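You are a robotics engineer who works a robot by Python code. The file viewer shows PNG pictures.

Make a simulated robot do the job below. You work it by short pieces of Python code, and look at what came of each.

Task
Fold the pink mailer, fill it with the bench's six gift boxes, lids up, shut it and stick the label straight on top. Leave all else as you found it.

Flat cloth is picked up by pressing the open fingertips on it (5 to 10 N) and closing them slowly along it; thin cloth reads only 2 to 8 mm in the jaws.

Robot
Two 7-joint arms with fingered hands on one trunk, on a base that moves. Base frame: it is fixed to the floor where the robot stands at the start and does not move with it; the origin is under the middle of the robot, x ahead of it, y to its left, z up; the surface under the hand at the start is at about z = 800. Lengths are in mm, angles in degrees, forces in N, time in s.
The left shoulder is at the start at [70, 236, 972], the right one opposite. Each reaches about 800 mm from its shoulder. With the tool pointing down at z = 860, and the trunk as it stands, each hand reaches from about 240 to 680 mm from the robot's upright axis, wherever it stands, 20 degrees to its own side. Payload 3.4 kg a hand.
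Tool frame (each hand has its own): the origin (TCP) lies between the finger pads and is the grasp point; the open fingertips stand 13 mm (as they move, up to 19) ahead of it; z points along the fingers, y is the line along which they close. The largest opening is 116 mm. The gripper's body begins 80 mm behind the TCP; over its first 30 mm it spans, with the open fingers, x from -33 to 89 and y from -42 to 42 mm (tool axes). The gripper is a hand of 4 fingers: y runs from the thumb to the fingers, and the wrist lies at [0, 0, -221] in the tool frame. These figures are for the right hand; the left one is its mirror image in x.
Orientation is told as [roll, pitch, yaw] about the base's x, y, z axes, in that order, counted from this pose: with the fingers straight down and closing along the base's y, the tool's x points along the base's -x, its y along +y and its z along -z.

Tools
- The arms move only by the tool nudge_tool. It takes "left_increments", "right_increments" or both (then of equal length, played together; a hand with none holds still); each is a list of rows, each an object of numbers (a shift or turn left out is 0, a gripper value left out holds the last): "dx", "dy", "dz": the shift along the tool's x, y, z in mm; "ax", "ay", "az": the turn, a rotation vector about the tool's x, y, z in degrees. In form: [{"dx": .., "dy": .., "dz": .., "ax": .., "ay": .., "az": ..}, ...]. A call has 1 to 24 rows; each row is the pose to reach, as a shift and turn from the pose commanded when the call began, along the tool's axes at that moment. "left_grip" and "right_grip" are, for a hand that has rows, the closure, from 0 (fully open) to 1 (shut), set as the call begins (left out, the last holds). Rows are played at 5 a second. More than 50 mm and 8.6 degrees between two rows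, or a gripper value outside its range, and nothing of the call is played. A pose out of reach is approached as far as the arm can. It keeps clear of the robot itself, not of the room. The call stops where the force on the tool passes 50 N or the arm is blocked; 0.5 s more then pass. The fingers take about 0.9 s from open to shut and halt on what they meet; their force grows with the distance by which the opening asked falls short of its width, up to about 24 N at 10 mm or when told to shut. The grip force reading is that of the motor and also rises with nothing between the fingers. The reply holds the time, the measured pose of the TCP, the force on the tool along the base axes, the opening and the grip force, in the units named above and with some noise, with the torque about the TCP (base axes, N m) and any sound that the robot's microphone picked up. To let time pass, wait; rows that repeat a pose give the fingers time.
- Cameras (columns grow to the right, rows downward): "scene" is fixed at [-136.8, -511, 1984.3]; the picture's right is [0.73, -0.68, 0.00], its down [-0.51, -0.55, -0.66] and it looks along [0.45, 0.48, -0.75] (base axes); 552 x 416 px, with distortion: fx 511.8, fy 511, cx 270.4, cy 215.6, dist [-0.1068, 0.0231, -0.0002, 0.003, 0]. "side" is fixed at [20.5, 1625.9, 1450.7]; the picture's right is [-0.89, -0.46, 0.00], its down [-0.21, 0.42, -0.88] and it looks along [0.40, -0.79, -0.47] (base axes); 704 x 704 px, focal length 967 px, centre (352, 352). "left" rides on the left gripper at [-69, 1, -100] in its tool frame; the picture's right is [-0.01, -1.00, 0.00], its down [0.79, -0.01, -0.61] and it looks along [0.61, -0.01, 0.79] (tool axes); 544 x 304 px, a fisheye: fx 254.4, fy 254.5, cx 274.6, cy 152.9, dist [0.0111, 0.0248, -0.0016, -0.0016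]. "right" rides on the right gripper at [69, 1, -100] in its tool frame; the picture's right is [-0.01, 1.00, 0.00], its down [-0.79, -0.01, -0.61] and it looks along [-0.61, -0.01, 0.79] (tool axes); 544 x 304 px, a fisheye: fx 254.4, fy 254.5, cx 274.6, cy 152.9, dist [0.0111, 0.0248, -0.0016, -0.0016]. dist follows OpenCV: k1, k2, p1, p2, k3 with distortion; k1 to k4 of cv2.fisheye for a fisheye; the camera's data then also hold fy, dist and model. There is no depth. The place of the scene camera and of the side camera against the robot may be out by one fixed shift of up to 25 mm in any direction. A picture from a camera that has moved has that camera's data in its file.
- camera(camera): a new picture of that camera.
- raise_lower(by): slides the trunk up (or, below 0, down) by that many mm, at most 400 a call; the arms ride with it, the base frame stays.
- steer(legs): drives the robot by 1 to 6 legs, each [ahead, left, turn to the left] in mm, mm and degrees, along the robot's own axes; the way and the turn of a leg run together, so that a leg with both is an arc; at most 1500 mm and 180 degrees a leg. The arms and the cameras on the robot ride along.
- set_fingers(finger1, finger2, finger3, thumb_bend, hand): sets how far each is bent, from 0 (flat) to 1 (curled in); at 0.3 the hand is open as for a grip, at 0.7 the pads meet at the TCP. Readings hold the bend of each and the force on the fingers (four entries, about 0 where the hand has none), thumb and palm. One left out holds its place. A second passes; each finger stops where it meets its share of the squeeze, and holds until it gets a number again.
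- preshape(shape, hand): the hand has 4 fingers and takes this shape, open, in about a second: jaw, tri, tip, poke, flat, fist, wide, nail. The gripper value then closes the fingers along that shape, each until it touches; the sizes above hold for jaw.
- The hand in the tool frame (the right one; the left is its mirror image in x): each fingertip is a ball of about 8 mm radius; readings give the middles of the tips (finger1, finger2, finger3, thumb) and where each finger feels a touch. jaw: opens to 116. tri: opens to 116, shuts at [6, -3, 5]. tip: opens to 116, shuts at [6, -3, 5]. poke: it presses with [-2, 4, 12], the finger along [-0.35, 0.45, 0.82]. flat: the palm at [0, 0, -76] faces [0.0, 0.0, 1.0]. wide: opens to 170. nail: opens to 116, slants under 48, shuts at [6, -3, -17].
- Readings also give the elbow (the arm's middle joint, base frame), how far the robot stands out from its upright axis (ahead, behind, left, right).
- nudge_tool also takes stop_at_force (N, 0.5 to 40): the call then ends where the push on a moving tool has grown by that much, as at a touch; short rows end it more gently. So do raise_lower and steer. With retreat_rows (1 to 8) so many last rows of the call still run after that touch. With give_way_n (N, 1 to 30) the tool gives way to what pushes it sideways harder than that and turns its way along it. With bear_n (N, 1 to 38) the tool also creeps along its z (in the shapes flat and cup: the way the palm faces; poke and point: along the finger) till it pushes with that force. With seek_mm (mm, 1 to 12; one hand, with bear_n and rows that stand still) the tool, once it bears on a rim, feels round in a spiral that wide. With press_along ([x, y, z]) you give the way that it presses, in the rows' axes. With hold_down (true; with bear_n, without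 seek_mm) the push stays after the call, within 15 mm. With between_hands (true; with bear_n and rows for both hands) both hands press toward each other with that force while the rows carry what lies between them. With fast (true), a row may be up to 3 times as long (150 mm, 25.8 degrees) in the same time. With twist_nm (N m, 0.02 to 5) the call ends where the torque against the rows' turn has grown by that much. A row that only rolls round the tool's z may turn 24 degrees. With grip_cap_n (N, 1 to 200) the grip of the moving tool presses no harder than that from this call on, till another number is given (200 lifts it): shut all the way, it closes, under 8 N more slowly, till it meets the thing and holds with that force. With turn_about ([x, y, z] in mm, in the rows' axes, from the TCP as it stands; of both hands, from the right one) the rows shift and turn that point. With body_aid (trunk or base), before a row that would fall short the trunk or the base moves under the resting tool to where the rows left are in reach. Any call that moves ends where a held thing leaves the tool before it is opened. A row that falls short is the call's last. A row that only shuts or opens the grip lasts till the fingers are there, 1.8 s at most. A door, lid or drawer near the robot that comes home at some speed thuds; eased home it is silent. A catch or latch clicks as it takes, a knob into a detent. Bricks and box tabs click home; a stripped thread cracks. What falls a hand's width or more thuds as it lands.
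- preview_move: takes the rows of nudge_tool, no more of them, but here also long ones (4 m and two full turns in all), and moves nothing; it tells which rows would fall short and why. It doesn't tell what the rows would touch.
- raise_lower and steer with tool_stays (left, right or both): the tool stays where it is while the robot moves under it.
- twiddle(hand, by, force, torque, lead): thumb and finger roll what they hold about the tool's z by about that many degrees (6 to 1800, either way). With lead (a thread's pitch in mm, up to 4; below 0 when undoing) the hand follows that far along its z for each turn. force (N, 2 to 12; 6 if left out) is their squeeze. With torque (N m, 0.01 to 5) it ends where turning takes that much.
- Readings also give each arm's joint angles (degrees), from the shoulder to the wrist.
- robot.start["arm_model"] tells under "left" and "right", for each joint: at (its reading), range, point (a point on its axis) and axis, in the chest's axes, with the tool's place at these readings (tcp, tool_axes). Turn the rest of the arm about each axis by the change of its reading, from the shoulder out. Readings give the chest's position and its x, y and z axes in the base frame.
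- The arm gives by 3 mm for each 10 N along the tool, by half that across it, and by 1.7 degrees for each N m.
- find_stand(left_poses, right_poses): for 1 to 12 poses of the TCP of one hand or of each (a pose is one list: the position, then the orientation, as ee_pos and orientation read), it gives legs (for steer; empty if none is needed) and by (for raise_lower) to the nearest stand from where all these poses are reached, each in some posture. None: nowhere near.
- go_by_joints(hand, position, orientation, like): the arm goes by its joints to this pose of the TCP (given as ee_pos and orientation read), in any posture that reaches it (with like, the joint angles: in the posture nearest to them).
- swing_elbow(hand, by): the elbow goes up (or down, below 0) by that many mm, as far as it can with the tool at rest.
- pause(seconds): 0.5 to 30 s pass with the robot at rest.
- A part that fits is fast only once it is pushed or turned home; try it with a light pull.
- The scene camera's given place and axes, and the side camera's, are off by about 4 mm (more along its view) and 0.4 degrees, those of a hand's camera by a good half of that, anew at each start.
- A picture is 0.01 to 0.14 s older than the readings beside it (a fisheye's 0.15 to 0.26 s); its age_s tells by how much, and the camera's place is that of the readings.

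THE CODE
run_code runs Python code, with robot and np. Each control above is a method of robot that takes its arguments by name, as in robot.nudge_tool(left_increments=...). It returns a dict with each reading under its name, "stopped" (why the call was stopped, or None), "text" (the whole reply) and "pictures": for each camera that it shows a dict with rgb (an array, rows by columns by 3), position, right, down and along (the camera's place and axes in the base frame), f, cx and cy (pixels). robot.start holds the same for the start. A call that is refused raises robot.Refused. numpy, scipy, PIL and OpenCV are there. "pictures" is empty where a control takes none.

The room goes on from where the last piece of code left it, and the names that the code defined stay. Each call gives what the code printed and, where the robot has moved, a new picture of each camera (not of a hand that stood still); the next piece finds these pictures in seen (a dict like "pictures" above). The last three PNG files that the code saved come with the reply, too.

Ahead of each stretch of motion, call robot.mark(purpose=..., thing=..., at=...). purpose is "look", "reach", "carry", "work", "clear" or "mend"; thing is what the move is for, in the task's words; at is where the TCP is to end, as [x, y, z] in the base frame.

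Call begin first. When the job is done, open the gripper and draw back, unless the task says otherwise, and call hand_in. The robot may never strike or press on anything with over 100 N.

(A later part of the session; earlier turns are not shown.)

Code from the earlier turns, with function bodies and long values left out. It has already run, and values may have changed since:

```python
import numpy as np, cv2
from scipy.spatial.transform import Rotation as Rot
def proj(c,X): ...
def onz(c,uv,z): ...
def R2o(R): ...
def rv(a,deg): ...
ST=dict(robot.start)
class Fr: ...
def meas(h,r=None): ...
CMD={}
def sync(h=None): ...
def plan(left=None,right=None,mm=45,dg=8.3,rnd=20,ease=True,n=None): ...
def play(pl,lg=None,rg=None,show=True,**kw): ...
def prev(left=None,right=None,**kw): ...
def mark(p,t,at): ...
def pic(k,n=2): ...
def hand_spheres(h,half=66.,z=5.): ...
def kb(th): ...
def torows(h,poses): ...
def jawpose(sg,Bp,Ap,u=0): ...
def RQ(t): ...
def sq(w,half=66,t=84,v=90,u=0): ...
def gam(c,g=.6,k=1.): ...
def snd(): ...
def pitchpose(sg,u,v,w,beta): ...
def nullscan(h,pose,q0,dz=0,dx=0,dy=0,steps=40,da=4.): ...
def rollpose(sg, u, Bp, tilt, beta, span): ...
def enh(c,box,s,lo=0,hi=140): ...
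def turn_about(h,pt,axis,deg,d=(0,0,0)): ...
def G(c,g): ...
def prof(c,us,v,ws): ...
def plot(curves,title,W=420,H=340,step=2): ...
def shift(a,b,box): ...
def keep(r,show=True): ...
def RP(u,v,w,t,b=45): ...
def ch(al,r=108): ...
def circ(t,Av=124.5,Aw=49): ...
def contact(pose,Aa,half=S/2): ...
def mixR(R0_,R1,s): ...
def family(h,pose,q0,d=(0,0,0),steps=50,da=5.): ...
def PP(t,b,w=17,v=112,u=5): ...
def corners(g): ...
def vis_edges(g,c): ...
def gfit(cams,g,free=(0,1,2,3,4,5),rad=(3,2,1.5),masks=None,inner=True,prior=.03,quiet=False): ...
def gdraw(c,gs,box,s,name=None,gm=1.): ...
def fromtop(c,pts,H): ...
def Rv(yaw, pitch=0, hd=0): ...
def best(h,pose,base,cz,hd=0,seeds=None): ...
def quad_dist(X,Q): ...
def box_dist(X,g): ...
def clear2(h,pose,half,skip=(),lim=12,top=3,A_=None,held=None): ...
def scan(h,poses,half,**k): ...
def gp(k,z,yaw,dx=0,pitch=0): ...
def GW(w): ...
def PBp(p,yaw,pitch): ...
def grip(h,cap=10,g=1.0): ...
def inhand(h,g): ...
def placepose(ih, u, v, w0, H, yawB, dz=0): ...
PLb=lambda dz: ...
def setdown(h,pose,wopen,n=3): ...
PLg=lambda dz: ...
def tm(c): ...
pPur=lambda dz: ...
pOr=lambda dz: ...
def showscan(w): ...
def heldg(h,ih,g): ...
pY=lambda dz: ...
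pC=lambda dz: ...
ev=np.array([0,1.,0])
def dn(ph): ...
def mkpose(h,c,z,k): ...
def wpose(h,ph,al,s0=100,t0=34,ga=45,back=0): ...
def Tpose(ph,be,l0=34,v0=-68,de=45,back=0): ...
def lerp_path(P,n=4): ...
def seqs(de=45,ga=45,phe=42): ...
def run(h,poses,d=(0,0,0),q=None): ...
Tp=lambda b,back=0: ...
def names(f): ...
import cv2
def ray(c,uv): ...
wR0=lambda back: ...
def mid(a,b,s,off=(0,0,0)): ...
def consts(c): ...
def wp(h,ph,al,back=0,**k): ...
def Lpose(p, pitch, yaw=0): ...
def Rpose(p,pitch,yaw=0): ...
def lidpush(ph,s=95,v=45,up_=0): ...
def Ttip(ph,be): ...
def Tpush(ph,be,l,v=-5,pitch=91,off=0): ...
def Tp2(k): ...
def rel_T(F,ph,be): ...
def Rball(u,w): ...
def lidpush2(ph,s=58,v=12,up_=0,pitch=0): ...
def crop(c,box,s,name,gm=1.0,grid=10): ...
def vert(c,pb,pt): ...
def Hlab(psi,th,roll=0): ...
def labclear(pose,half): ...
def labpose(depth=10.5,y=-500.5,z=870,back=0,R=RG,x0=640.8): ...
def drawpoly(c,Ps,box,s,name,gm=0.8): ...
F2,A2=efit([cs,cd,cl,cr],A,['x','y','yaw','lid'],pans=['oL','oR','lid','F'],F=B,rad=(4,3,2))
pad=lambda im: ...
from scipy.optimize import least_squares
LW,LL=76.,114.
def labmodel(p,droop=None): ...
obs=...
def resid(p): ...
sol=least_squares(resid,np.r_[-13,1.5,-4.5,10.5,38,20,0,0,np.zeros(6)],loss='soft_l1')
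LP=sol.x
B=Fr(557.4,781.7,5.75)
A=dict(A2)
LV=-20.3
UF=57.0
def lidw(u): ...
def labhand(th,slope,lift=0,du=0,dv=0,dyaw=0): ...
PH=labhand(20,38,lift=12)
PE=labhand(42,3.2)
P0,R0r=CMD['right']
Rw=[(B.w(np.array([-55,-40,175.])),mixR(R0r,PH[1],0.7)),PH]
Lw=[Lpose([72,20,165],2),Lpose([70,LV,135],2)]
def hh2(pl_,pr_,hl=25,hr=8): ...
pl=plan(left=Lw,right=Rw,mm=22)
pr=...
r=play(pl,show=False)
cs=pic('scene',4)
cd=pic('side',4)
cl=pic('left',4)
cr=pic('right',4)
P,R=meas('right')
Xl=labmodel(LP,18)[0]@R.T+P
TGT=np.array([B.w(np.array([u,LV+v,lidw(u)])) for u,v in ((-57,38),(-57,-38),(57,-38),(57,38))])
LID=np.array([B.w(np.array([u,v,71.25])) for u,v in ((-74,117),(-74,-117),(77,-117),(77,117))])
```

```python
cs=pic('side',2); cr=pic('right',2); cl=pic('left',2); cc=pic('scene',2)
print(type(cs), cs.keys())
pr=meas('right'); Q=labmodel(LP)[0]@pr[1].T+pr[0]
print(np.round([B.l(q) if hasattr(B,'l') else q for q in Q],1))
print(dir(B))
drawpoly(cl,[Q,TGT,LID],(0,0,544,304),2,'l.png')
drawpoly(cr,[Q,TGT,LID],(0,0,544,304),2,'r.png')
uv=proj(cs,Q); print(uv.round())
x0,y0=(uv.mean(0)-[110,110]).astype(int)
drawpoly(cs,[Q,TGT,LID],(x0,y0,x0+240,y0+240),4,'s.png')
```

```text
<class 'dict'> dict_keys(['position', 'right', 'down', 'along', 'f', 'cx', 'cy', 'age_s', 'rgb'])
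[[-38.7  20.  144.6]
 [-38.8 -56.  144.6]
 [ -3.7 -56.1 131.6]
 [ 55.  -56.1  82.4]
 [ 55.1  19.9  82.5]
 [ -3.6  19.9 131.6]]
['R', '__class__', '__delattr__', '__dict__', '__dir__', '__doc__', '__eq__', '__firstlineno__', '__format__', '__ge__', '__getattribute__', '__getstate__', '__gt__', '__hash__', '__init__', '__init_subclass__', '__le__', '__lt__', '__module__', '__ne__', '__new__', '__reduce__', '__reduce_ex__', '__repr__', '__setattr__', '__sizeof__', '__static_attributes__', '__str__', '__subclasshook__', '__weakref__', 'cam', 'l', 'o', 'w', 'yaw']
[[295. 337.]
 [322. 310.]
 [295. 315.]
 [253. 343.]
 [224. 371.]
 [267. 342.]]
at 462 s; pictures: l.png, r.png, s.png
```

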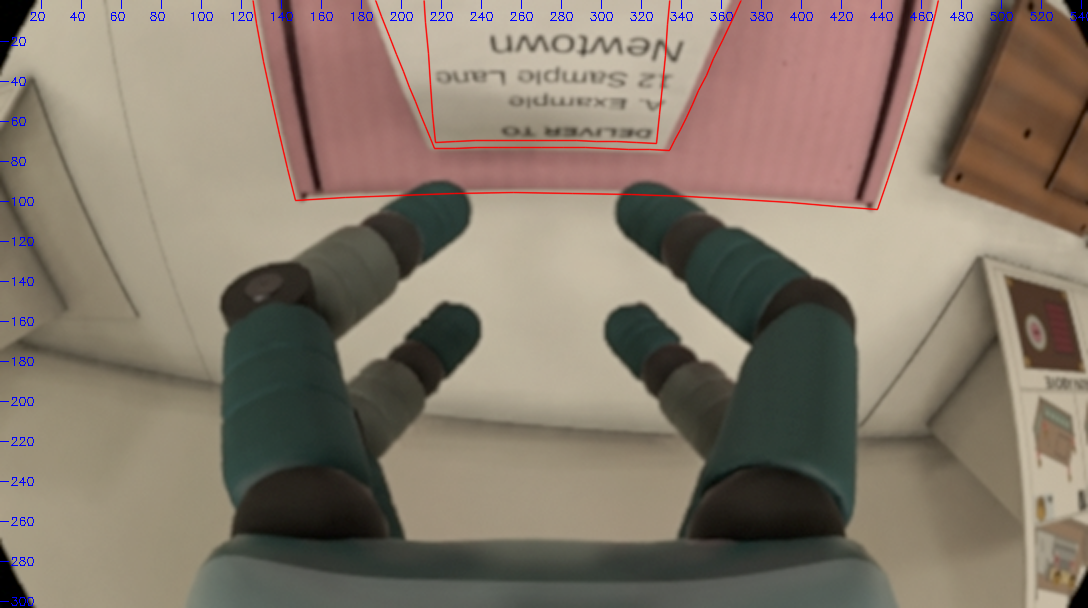

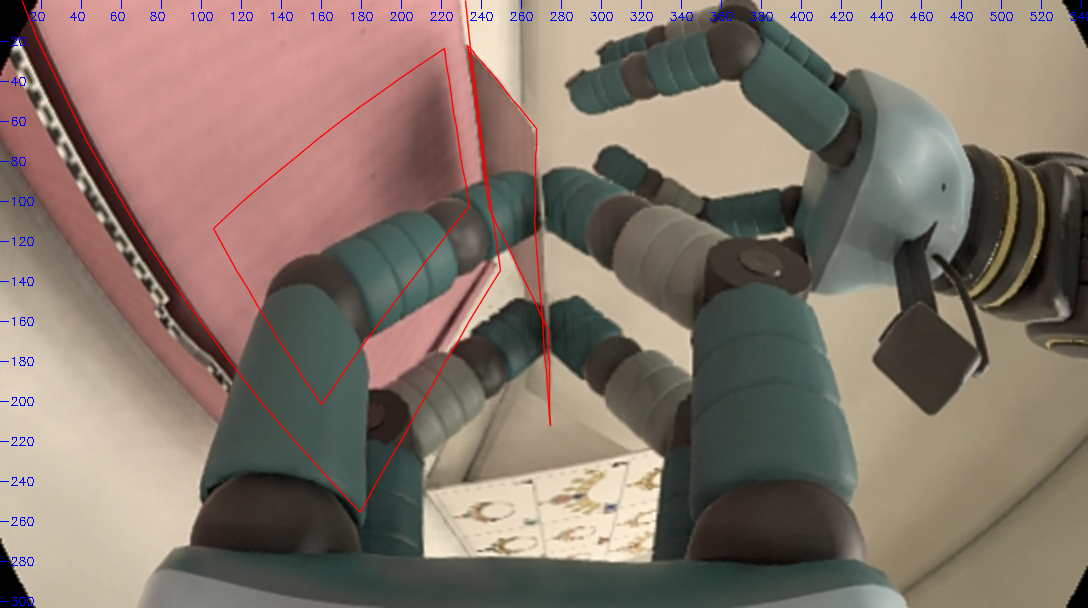

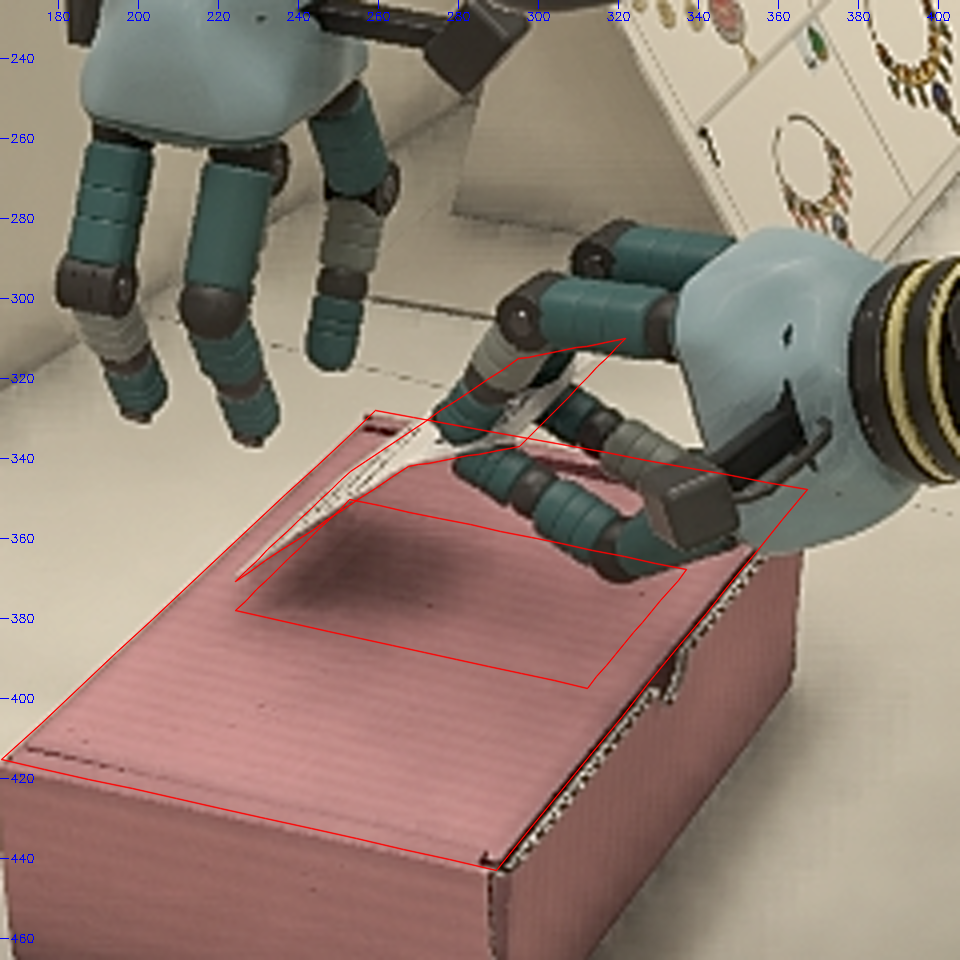

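```python
print(np.round([B.l(q) for q in LID],1)); print(np.round([B.l(q) for q in TGT],1)); print(UF,LL,LW)
import inspect
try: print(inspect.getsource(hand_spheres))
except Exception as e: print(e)
Sr,Nr=hand_spheres('right',8)
print(Nr); print(Sr.round(1))
def lowclear(P,hr=8):
    S,N=hand_spheres('right',hr); X=np.array([B.l(x) for x in S[:,:3]@P[1].T+P[0]])
    out=[]
    for x,r,n in zip(X,S[:,3],N):
        u=max(x[0],-77); d=np.hypot(x[0]-u,x[2]-lidw(u))-r
        out.append((round(d,1),n,x.round(1)))
    out.sort(key=lambda t:t[0]); return out[:3]
for th,sl in [(20,38),(25,30),(30,22),(35,14),(38,10),(40,7),(42,3.2)]:
    P=labhand(th,sl); print(th,sl,B.l(P[0]).round(1),lowclear(P)[0])
    for s_ in (22,26,30,34):
        PLp=lidpush2(-1,s_,v=LV,pitch=3); print('    ',s_,hh2(PLp,P))
import os; print(sorted([f for f in os.listdir('.') if f.endswith('png')]))
```

```text
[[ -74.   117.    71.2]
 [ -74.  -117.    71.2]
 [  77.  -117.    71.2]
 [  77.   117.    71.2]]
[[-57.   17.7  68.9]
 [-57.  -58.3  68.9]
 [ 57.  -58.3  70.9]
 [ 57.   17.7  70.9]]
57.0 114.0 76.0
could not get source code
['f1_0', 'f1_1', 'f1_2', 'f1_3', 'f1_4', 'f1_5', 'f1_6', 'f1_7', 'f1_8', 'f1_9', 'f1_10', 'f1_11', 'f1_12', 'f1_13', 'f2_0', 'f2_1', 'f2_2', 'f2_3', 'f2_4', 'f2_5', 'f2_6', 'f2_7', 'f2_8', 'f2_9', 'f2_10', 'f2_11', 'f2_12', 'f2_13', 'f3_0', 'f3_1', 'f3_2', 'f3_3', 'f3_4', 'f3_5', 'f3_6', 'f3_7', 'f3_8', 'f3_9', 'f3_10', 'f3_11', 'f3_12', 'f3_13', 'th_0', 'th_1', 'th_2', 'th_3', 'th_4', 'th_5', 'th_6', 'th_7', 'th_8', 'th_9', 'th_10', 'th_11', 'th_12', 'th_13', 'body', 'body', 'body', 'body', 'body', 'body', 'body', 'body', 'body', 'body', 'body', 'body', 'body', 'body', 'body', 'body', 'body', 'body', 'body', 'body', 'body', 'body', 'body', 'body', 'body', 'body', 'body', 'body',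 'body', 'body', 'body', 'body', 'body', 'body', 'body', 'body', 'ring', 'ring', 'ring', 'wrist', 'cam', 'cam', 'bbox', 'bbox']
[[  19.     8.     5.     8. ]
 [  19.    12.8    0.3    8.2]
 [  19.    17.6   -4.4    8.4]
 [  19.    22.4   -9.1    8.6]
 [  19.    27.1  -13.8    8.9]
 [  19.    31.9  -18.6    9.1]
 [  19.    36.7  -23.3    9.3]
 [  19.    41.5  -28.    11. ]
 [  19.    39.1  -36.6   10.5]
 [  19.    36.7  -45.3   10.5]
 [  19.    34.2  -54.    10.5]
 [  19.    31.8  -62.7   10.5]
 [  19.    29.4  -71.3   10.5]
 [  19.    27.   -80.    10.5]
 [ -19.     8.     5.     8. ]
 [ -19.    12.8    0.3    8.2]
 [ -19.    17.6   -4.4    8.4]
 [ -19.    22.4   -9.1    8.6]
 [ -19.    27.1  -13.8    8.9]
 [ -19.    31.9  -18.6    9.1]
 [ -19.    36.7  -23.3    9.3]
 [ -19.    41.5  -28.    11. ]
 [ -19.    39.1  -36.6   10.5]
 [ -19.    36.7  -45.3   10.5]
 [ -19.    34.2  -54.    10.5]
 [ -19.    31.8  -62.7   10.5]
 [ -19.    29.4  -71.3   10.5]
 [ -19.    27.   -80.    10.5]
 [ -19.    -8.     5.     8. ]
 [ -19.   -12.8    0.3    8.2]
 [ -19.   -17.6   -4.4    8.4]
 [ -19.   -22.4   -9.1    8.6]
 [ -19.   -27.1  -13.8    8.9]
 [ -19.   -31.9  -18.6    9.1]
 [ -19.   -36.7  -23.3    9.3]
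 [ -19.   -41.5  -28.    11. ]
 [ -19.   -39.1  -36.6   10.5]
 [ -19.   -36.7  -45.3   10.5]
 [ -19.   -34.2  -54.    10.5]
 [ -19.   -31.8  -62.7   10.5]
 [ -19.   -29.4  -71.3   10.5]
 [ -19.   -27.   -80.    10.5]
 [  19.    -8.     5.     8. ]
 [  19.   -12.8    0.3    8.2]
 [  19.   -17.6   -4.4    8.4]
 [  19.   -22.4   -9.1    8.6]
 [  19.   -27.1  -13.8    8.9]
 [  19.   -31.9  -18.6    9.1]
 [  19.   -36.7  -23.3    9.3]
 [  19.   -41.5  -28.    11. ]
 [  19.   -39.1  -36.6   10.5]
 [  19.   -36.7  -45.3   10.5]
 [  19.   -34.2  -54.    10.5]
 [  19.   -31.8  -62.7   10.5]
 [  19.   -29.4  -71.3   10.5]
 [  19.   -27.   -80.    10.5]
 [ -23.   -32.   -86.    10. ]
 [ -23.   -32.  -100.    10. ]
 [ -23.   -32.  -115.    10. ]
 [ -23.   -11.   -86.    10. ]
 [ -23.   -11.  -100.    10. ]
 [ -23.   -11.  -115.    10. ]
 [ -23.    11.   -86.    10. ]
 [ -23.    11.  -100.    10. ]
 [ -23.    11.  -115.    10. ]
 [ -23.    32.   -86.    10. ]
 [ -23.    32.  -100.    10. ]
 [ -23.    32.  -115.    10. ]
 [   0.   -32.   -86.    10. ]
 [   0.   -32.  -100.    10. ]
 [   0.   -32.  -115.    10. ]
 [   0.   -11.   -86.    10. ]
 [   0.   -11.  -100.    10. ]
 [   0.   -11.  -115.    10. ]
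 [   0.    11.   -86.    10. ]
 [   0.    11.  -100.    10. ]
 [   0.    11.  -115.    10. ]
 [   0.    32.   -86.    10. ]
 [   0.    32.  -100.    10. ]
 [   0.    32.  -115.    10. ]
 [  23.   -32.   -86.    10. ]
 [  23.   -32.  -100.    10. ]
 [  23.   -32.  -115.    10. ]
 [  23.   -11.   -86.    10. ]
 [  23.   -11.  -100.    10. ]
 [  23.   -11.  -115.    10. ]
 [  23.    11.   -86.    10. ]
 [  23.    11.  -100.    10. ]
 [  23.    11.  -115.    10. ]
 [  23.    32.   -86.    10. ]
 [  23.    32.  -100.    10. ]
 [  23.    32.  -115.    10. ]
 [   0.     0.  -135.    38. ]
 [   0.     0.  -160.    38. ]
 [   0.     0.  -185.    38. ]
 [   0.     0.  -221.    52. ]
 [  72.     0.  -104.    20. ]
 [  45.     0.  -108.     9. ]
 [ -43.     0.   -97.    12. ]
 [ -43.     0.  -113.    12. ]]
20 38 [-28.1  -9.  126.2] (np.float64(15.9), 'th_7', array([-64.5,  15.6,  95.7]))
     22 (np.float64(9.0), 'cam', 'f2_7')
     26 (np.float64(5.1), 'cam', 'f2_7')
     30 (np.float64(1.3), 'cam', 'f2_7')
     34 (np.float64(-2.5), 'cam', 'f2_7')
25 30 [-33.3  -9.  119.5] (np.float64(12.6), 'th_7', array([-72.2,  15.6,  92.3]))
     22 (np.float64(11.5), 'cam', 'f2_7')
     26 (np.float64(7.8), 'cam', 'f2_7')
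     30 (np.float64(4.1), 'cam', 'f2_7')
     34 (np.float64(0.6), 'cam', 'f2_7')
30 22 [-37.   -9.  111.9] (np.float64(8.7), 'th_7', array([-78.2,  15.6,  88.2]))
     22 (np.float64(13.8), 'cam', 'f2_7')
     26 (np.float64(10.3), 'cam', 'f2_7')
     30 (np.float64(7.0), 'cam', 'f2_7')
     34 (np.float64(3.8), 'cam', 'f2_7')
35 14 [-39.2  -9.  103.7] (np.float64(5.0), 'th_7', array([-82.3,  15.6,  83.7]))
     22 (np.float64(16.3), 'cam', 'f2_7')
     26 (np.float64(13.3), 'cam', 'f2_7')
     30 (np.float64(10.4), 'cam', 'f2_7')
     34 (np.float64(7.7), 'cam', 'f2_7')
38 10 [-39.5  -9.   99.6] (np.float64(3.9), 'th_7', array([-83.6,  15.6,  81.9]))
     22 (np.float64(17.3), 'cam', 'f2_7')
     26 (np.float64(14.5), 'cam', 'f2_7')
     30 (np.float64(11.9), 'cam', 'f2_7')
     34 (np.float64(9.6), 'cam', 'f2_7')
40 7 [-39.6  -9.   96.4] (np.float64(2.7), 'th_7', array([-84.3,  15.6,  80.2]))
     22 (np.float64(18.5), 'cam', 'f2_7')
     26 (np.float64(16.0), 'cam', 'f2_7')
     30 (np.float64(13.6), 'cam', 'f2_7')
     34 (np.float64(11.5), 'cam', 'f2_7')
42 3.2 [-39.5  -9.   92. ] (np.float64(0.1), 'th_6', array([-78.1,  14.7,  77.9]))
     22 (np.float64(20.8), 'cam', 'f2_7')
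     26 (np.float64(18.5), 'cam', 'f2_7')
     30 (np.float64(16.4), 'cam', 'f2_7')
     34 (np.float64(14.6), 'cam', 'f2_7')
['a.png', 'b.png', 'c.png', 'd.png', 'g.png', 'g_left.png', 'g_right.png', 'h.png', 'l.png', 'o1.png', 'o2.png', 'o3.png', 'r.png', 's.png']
at 462 s; pictures: none, as the robot has not moved
```

```python
crop(cs,(0,0,704,704),1.5,'s.png',grid=50); crop(cc,(0,0,552,416),2,'c.png',grid=50)
```

```text
at 462 s; pictures: s.png, c.png
```

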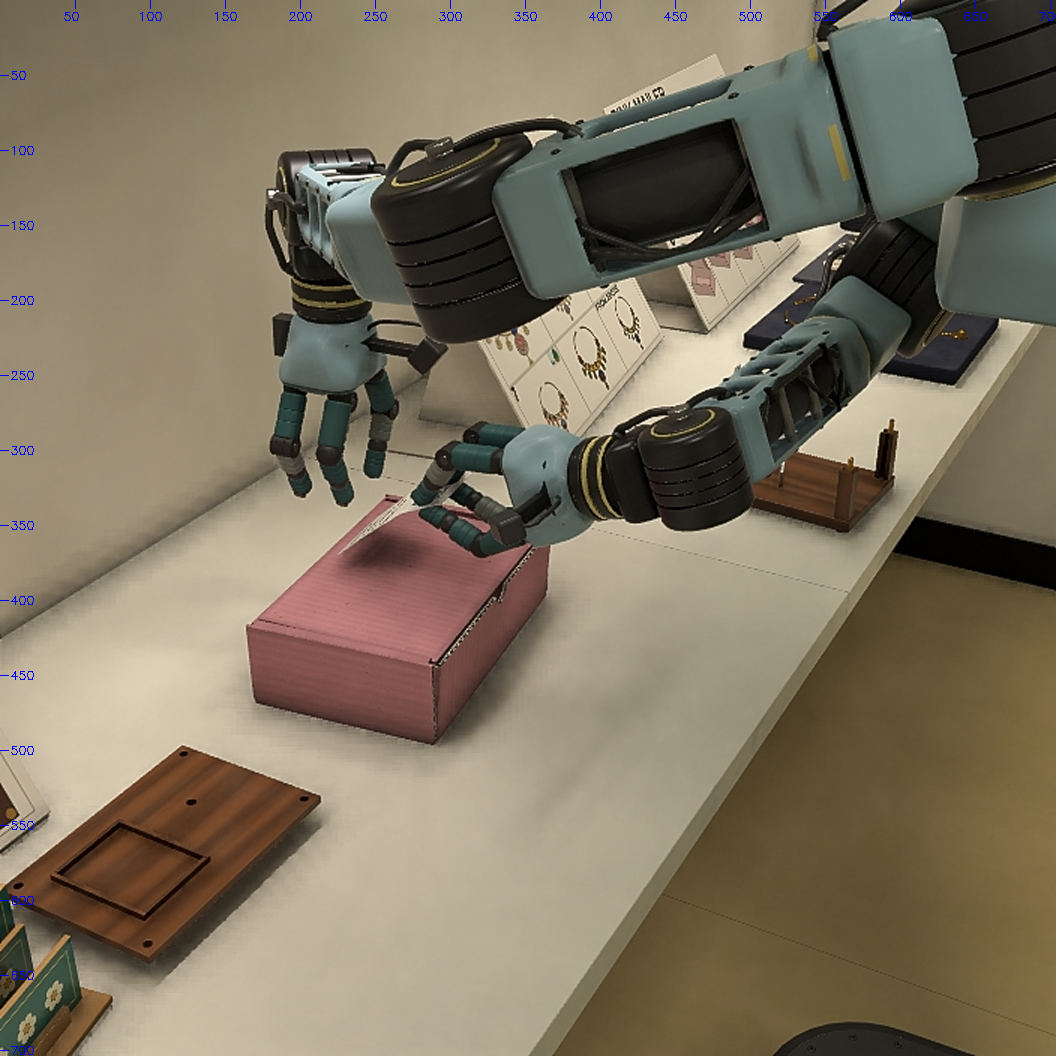

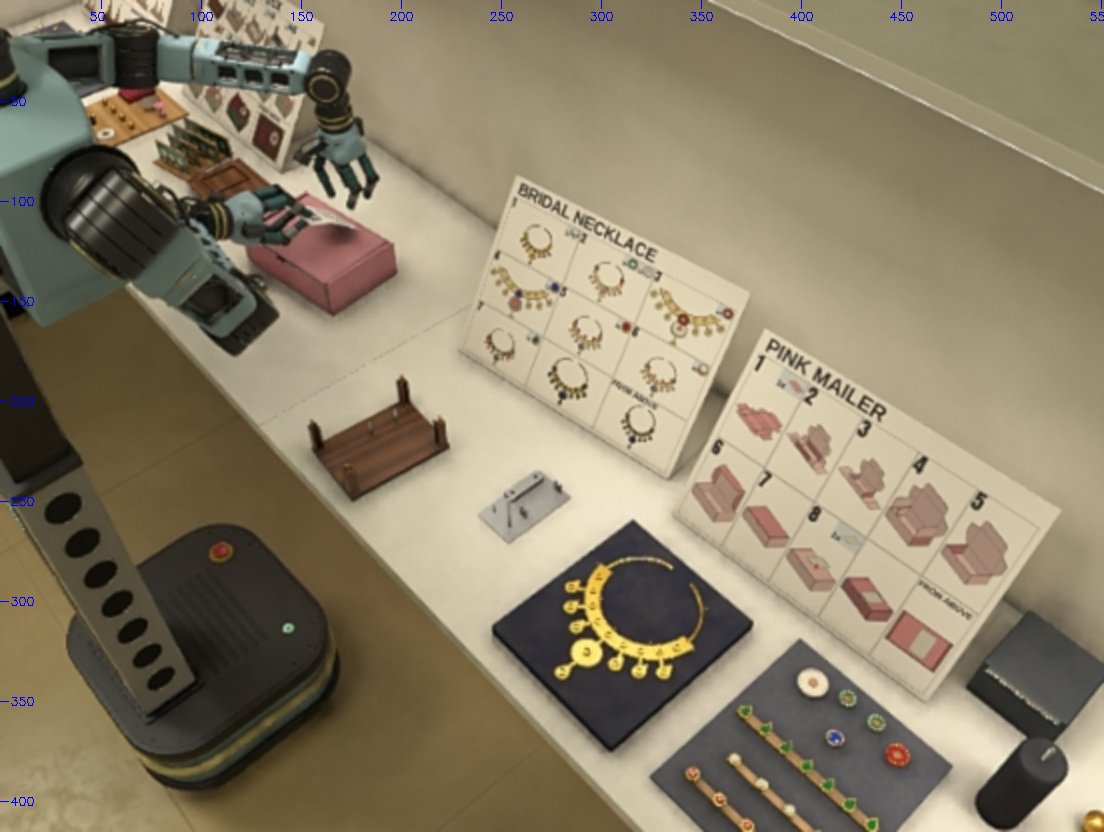

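```python
keys=[(21,36,9),(23,33,5),(26,28.5,2),(30,22,0.5),(34,15.5,0),(37.5,10.5,0),(39.5,7.7,0),(40,7,0)]
Rr=[labhand(t,s,l) for t,s,l in keys]
PLh=lidpush2(-1,34,v=LV,pitch=3,up_=12)
L0=CMD['left']
fr=[0.03,0.1,0.22,0.4,0.6,0.8,0.94,1.0]
Lr=[(L0[0]+(PLh[0]-L0[0])*f, mixR(L0[1],PLh[1],f)) for f in fr]
for a,b in zip(Lr,Rr): print(B.l(a[0]).round(1),B.l(b[0]).round(1),hh2(a,b))
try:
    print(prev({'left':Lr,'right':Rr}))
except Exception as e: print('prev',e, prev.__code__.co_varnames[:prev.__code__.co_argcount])
```

```text
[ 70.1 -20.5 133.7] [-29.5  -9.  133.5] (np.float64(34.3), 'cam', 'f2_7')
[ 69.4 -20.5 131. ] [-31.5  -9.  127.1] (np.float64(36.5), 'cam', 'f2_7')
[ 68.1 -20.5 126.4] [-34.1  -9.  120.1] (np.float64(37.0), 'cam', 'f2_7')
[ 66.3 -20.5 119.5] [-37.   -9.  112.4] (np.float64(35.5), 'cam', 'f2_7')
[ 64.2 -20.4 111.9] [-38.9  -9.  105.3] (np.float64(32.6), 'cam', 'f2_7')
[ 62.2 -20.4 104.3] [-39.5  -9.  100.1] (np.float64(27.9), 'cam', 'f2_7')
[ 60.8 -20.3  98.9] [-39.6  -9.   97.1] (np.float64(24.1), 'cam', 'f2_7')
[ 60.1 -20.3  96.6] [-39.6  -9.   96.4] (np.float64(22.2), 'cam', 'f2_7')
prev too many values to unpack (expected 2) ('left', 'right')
at 462 s; pictures: none, as the robot has not moved
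```

```python
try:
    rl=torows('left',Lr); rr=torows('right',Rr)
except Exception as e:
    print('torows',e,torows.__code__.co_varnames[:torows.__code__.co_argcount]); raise
print(robot.preview_move(left_increments=rl,right_increments=rr)['text'][:400])
```

```text
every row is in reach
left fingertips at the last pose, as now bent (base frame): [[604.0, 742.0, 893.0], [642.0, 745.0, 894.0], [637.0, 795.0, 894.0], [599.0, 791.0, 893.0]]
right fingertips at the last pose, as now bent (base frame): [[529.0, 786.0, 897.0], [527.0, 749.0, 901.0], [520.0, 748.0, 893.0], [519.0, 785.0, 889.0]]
at 462 s; pictures: scene, side
```

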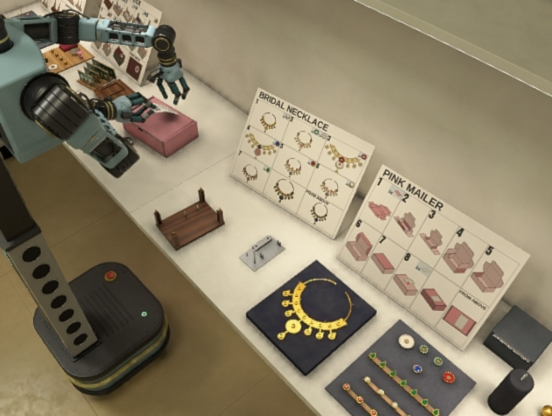

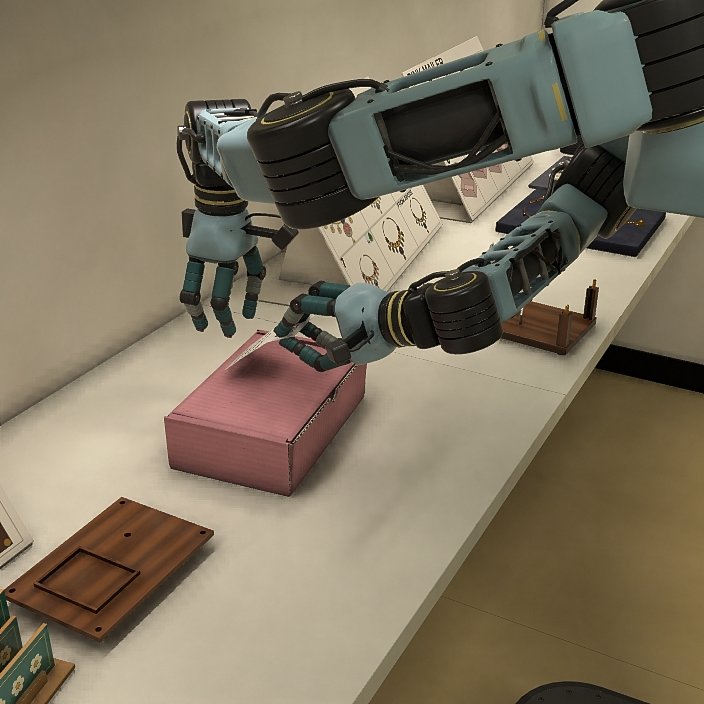

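```python
mark('carry','label',Rr[-1][0])
r=play({'left':Lr,'right':Rr},show=True)
def labview(slope=None,th=None):
    global cs,cr,cl
    cs=pic('side',2); cr=pic('right',2); cl=pic('left',2)
    pr=meas('right')
    zz=B.R.T@(pr[1]@labmodel(LP)[1][:,2]); th=np.degrees(np.arcsin(-zz[2]))
    # droop so that the far edge lies on the lid
    best=None
    for d in np.arange(-60,20,0.25):
        Q=labmodel(LP,d)[0]@pr[1].T+pr[0]; w=min(B.l(Q[3])[2],B.l(Q[4])[2])-lidw(57)-0.3
        if best is None or abs(w)<best[0]: best=(abs(w),d,Q)
    Q=best[2]; print('th',round(th,1),'droop',best[1]); print(np.round([B.l(q) for q in Q],1))
    drawpoly(cl,[Q,LID],(100,0,480,230),3,'l.png')
    drawpoly(cr,[Q,LID],(100,0,440,260),3,'r.png')
    drawpoly(cs,[Q,TGT,LID],(170,270,390,450),5,'s.png')
labview()
print((meas('right')[0]-Rr[-1][0]).round(1),(meas('left')[0]-Lr[-1][0]).round(1))
```

```text
t=464.3 stop=None
  l pos [620.3, 767.9, 897.5] ori [0.3, 2.8, -174.2] F [0.0, -0.4, -0.3] w 34.5 gf 0.0
  r pos [519.5, 766.3, 896.5] ori [51.0, -4.8, -93.0] F [-0.9, 0.2, 0.5] w 1.9 gf 10.2
th 39.9 droop -33.0
[[-47.3  15.2 104.8]
 [-47.5 -60.8 104.6]
 [-18.8 -60.8  80.6]
 [ 57.3 -60.9  71.4]
 [ 57.4  15.1  71.6]
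 [-18.6  15.2  80.8]]
[ 0.6 -2.4  0.1] [1.  0.4 0.9]
at 464 s; pictures: scene, right, left, side, l.png, r.png, s.png
```

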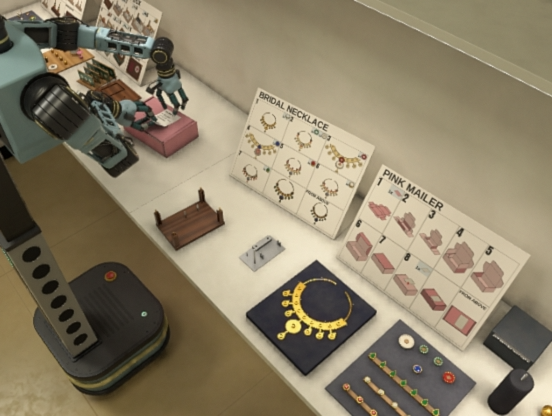

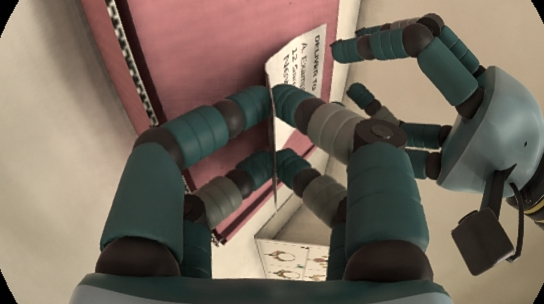

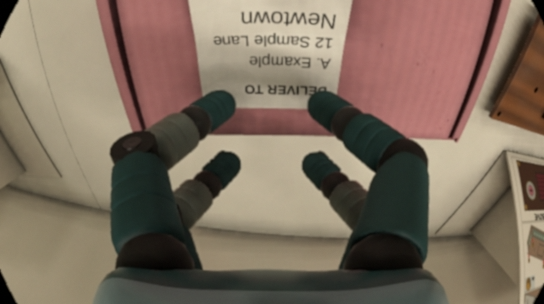

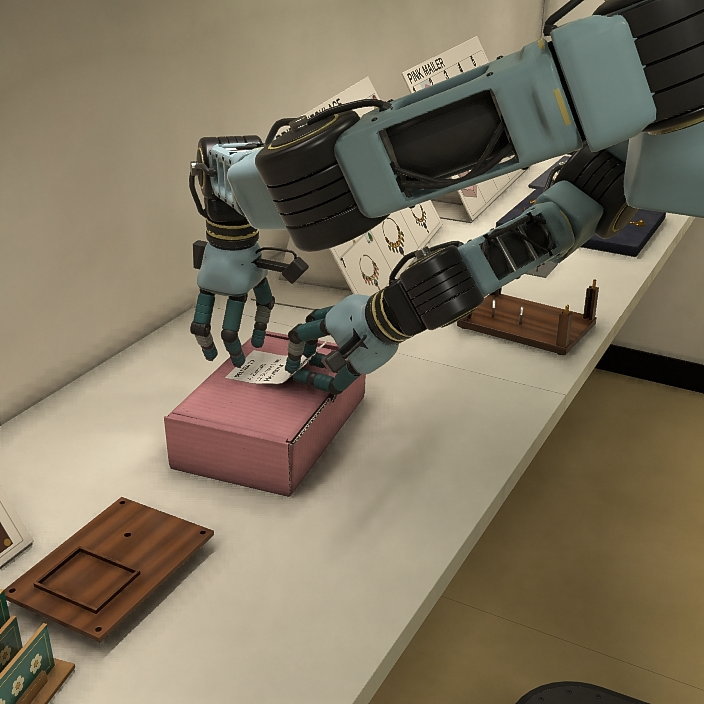

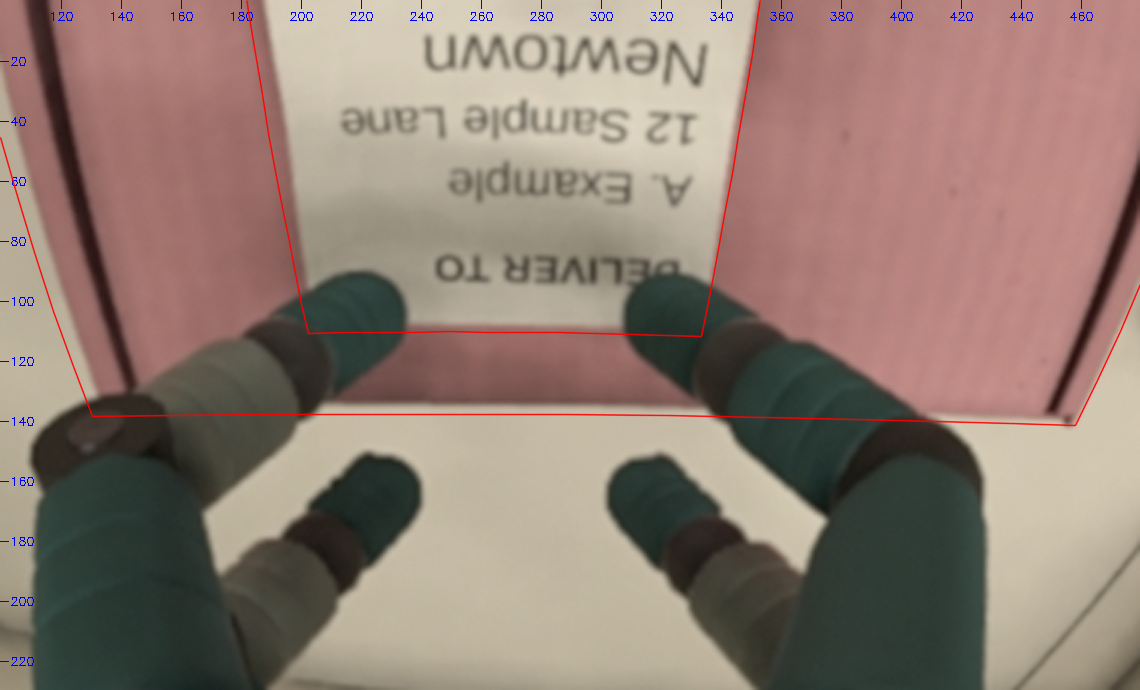

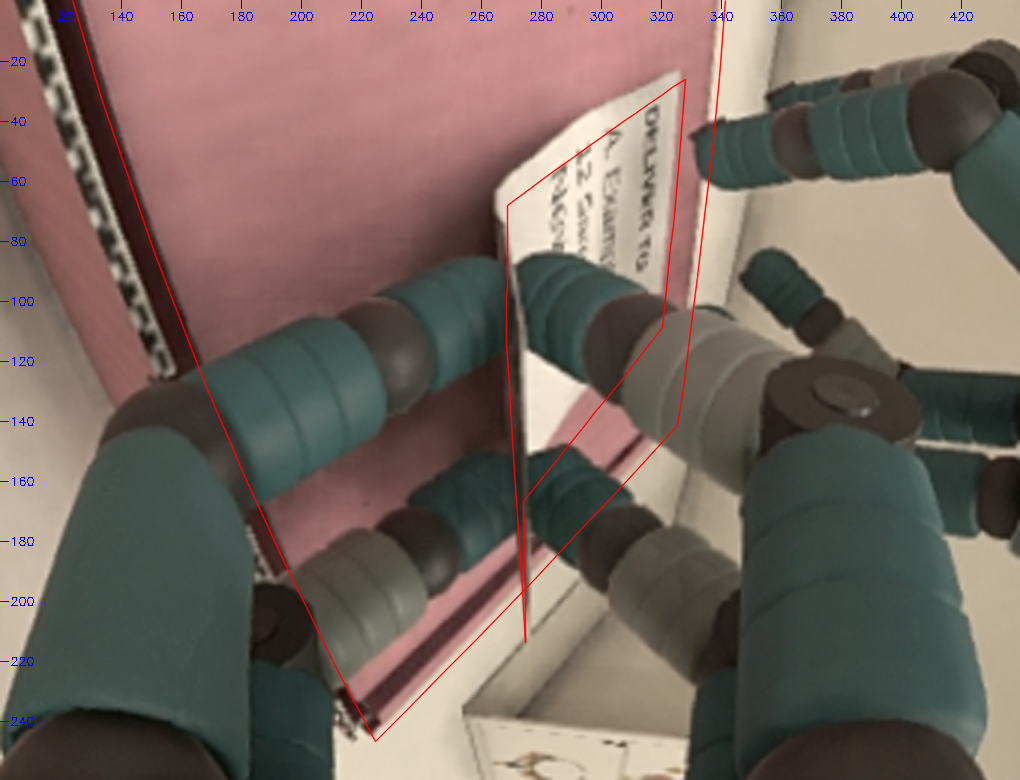

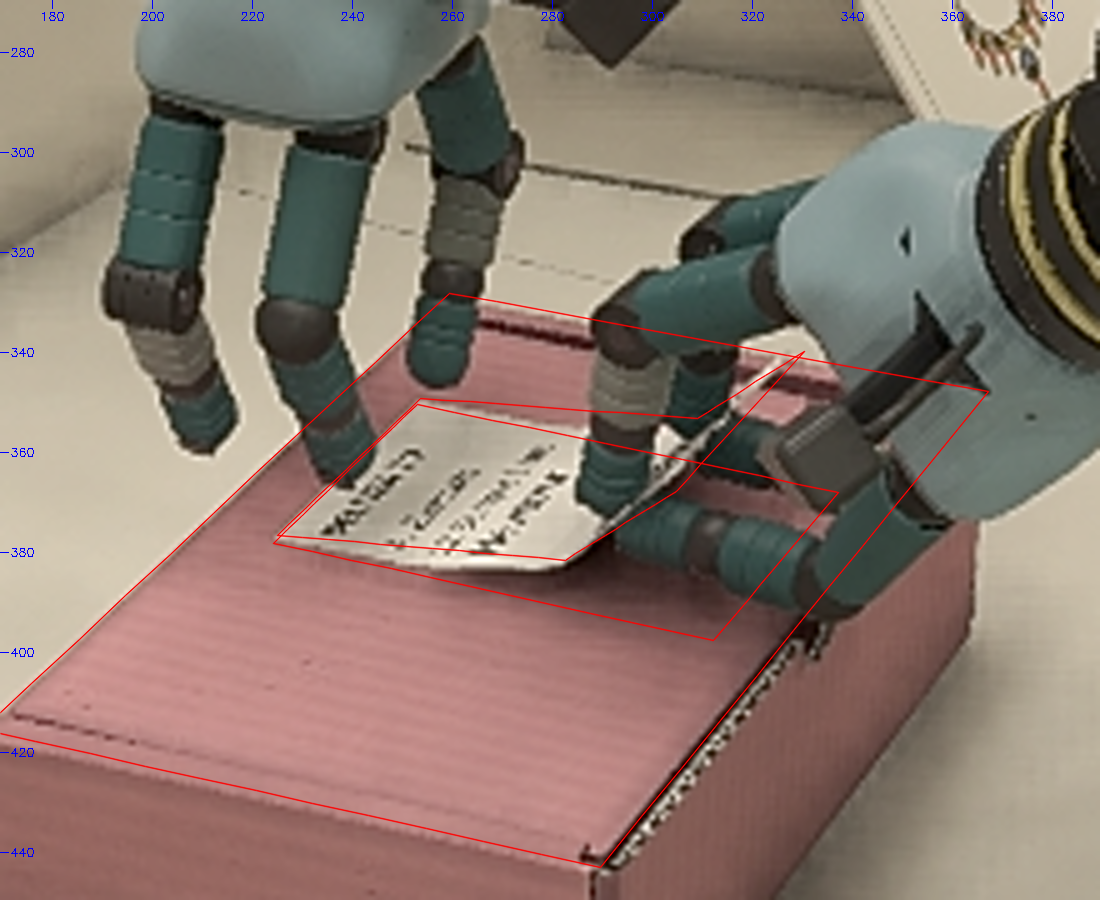

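```python
def edgepts(c,p0,p1,n=15,half=5,sign=None):
    im=c['rgb'].astype(np.float32); g=im[...,1]-0.6*im[...,0]
    g=cv2.GaussianBlur(im[...,1]/(im[...,0]+1e-3),(0,0),0.8)
    p0=np.array(p0,float);p1=np.array(p1,float); d=(p1-p0)/np.linalg.norm(p1-p0); nn=np.array([-d[1],d[0]]); out=[]
    for t in np.linspace(0,1,n):
        p=p0+(p1-p0)*t; s=np.arange(-half,half+0.01,0.1); xy=(p+s[:,None]*nn).astype(np.float32)
        v=cv2.remap(g,xy[None,:,0],xy[None,:,1],cv2.INTER_CUBIC)[0]
        lo,hi=v[:12].mean(),v[-12:].mean(); m=(lo+hi)/2
        k=np.where((v[:-1]-m)*(v[1:]-m)<=0)[0]
        if len(k): out.append(p+s[k[len(k)//2]]*nn)
    return np.array(out)
def toB(c,uv,w): return np.array([B.l(onz(c,p,800+w)) for p in uv])
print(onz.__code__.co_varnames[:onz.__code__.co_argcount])
def linefit(P,axis):
    a=np.polyfit(P[:,axis],P[:,1-axis],1); return np.degrees(np.arctan(a[0])).round(2),P[:,1-axis].mean().round(1)
try:
    e=edgepts(cl,(240,108.5),(303,109)); print('label far',linefit(toB(cl,e,71.3),1))
    e=edgepts(cl,(222,133.5),(325,135),half=4); e2=edgepts(cl,(412,137),(445,138),n=5,half=4); print('lid rear',linefit(toB(cl,np.vstack([e,e2]),71.3),1))
    e=edgepts(cl,(195,45),(201,90)); print('label r',linefit(toB(cl,e,71.3),0))
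    e=edgepts(cl,(346,45),(339,88)); print('label l',linefit(toB(cl,e,71.3),0))
except Exception as ex: print(ex)
```

```text
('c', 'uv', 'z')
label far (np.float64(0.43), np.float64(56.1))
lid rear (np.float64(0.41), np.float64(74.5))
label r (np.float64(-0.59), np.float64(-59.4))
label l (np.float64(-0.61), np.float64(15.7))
at 464 s; pictures: none, as the robot has not moved
```

```python
sync('left')
P0=CMD['left']; PP=lidpush2(-1,36,v=-21.8,pitch=3,up_=-7)
print(B.l(P0[0]).round(1),B.l(PP[0]).round(1),hh2(PP,meas('right')))
rows=[(P0[0]+(PP[0]-P0[0])*f,mixR(P0[1],PP[1],f)) for f in (0.25,0.5,0.7,0.85,1.0)]
mark('work','label',lidpush2(-1,36,v=-21.8,pitch=3,up_=-3)[0])
r=play({'left':rows},stop_at_force=6)
print(ST['left_touch'],ST['left_finger forces'],B.l(meas('left')[0]).round(1),B.l(CMD['left'][0]).round(1),r.get('heard'))
labview()
```

```text
[ 61.2 -20.   97.5] [ 58.5 -21.8  77.6] (np.float64(4.4), 'cam', 'f2_7')
t=465.9 stop=stopped in row 5 (left hand): the force on the tool changed by as much as was asked; the commanded pose now lies on the row's line, as far along as the tool got
  l pos [618.5, 767.0, 884.6] ori [-0.1, 3.2, -174.7] F [0.5, 0.1, 1.7] w 34.4 gf 0.1
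  r pos [519.6, 766.4, 896.7] ori [51.0, -4.8, -93.0] F [0.2, 0.1, 0.1] w 1.0 gf 10.0
  >> stopped in row 5 (left hand): the force on the tool changed by as much as was asked; the commanded pose now lies on the row's line, as far along as the tool got
[[-23.6, 26.9, 13.9], None, None, None] [1.1, 0.0, 0.1, 0.0, 0.0, 0.1] [ 59.3 -20.7  84.6] [ 59.3 -20.8  84.1] None
th 39.9 droop -32.75
[[-47.2  15.3 105. ]
 [-47.4 -60.7 104.8]
 [-18.7 -60.7  80.8]
 [ 57.3 -60.8  71.2]
 [ 57.5  15.2  71.5]
 [-18.5  15.3  81. ]]
at 466 s; pictures: scene, left, side, l.png, r.png, s.png
```

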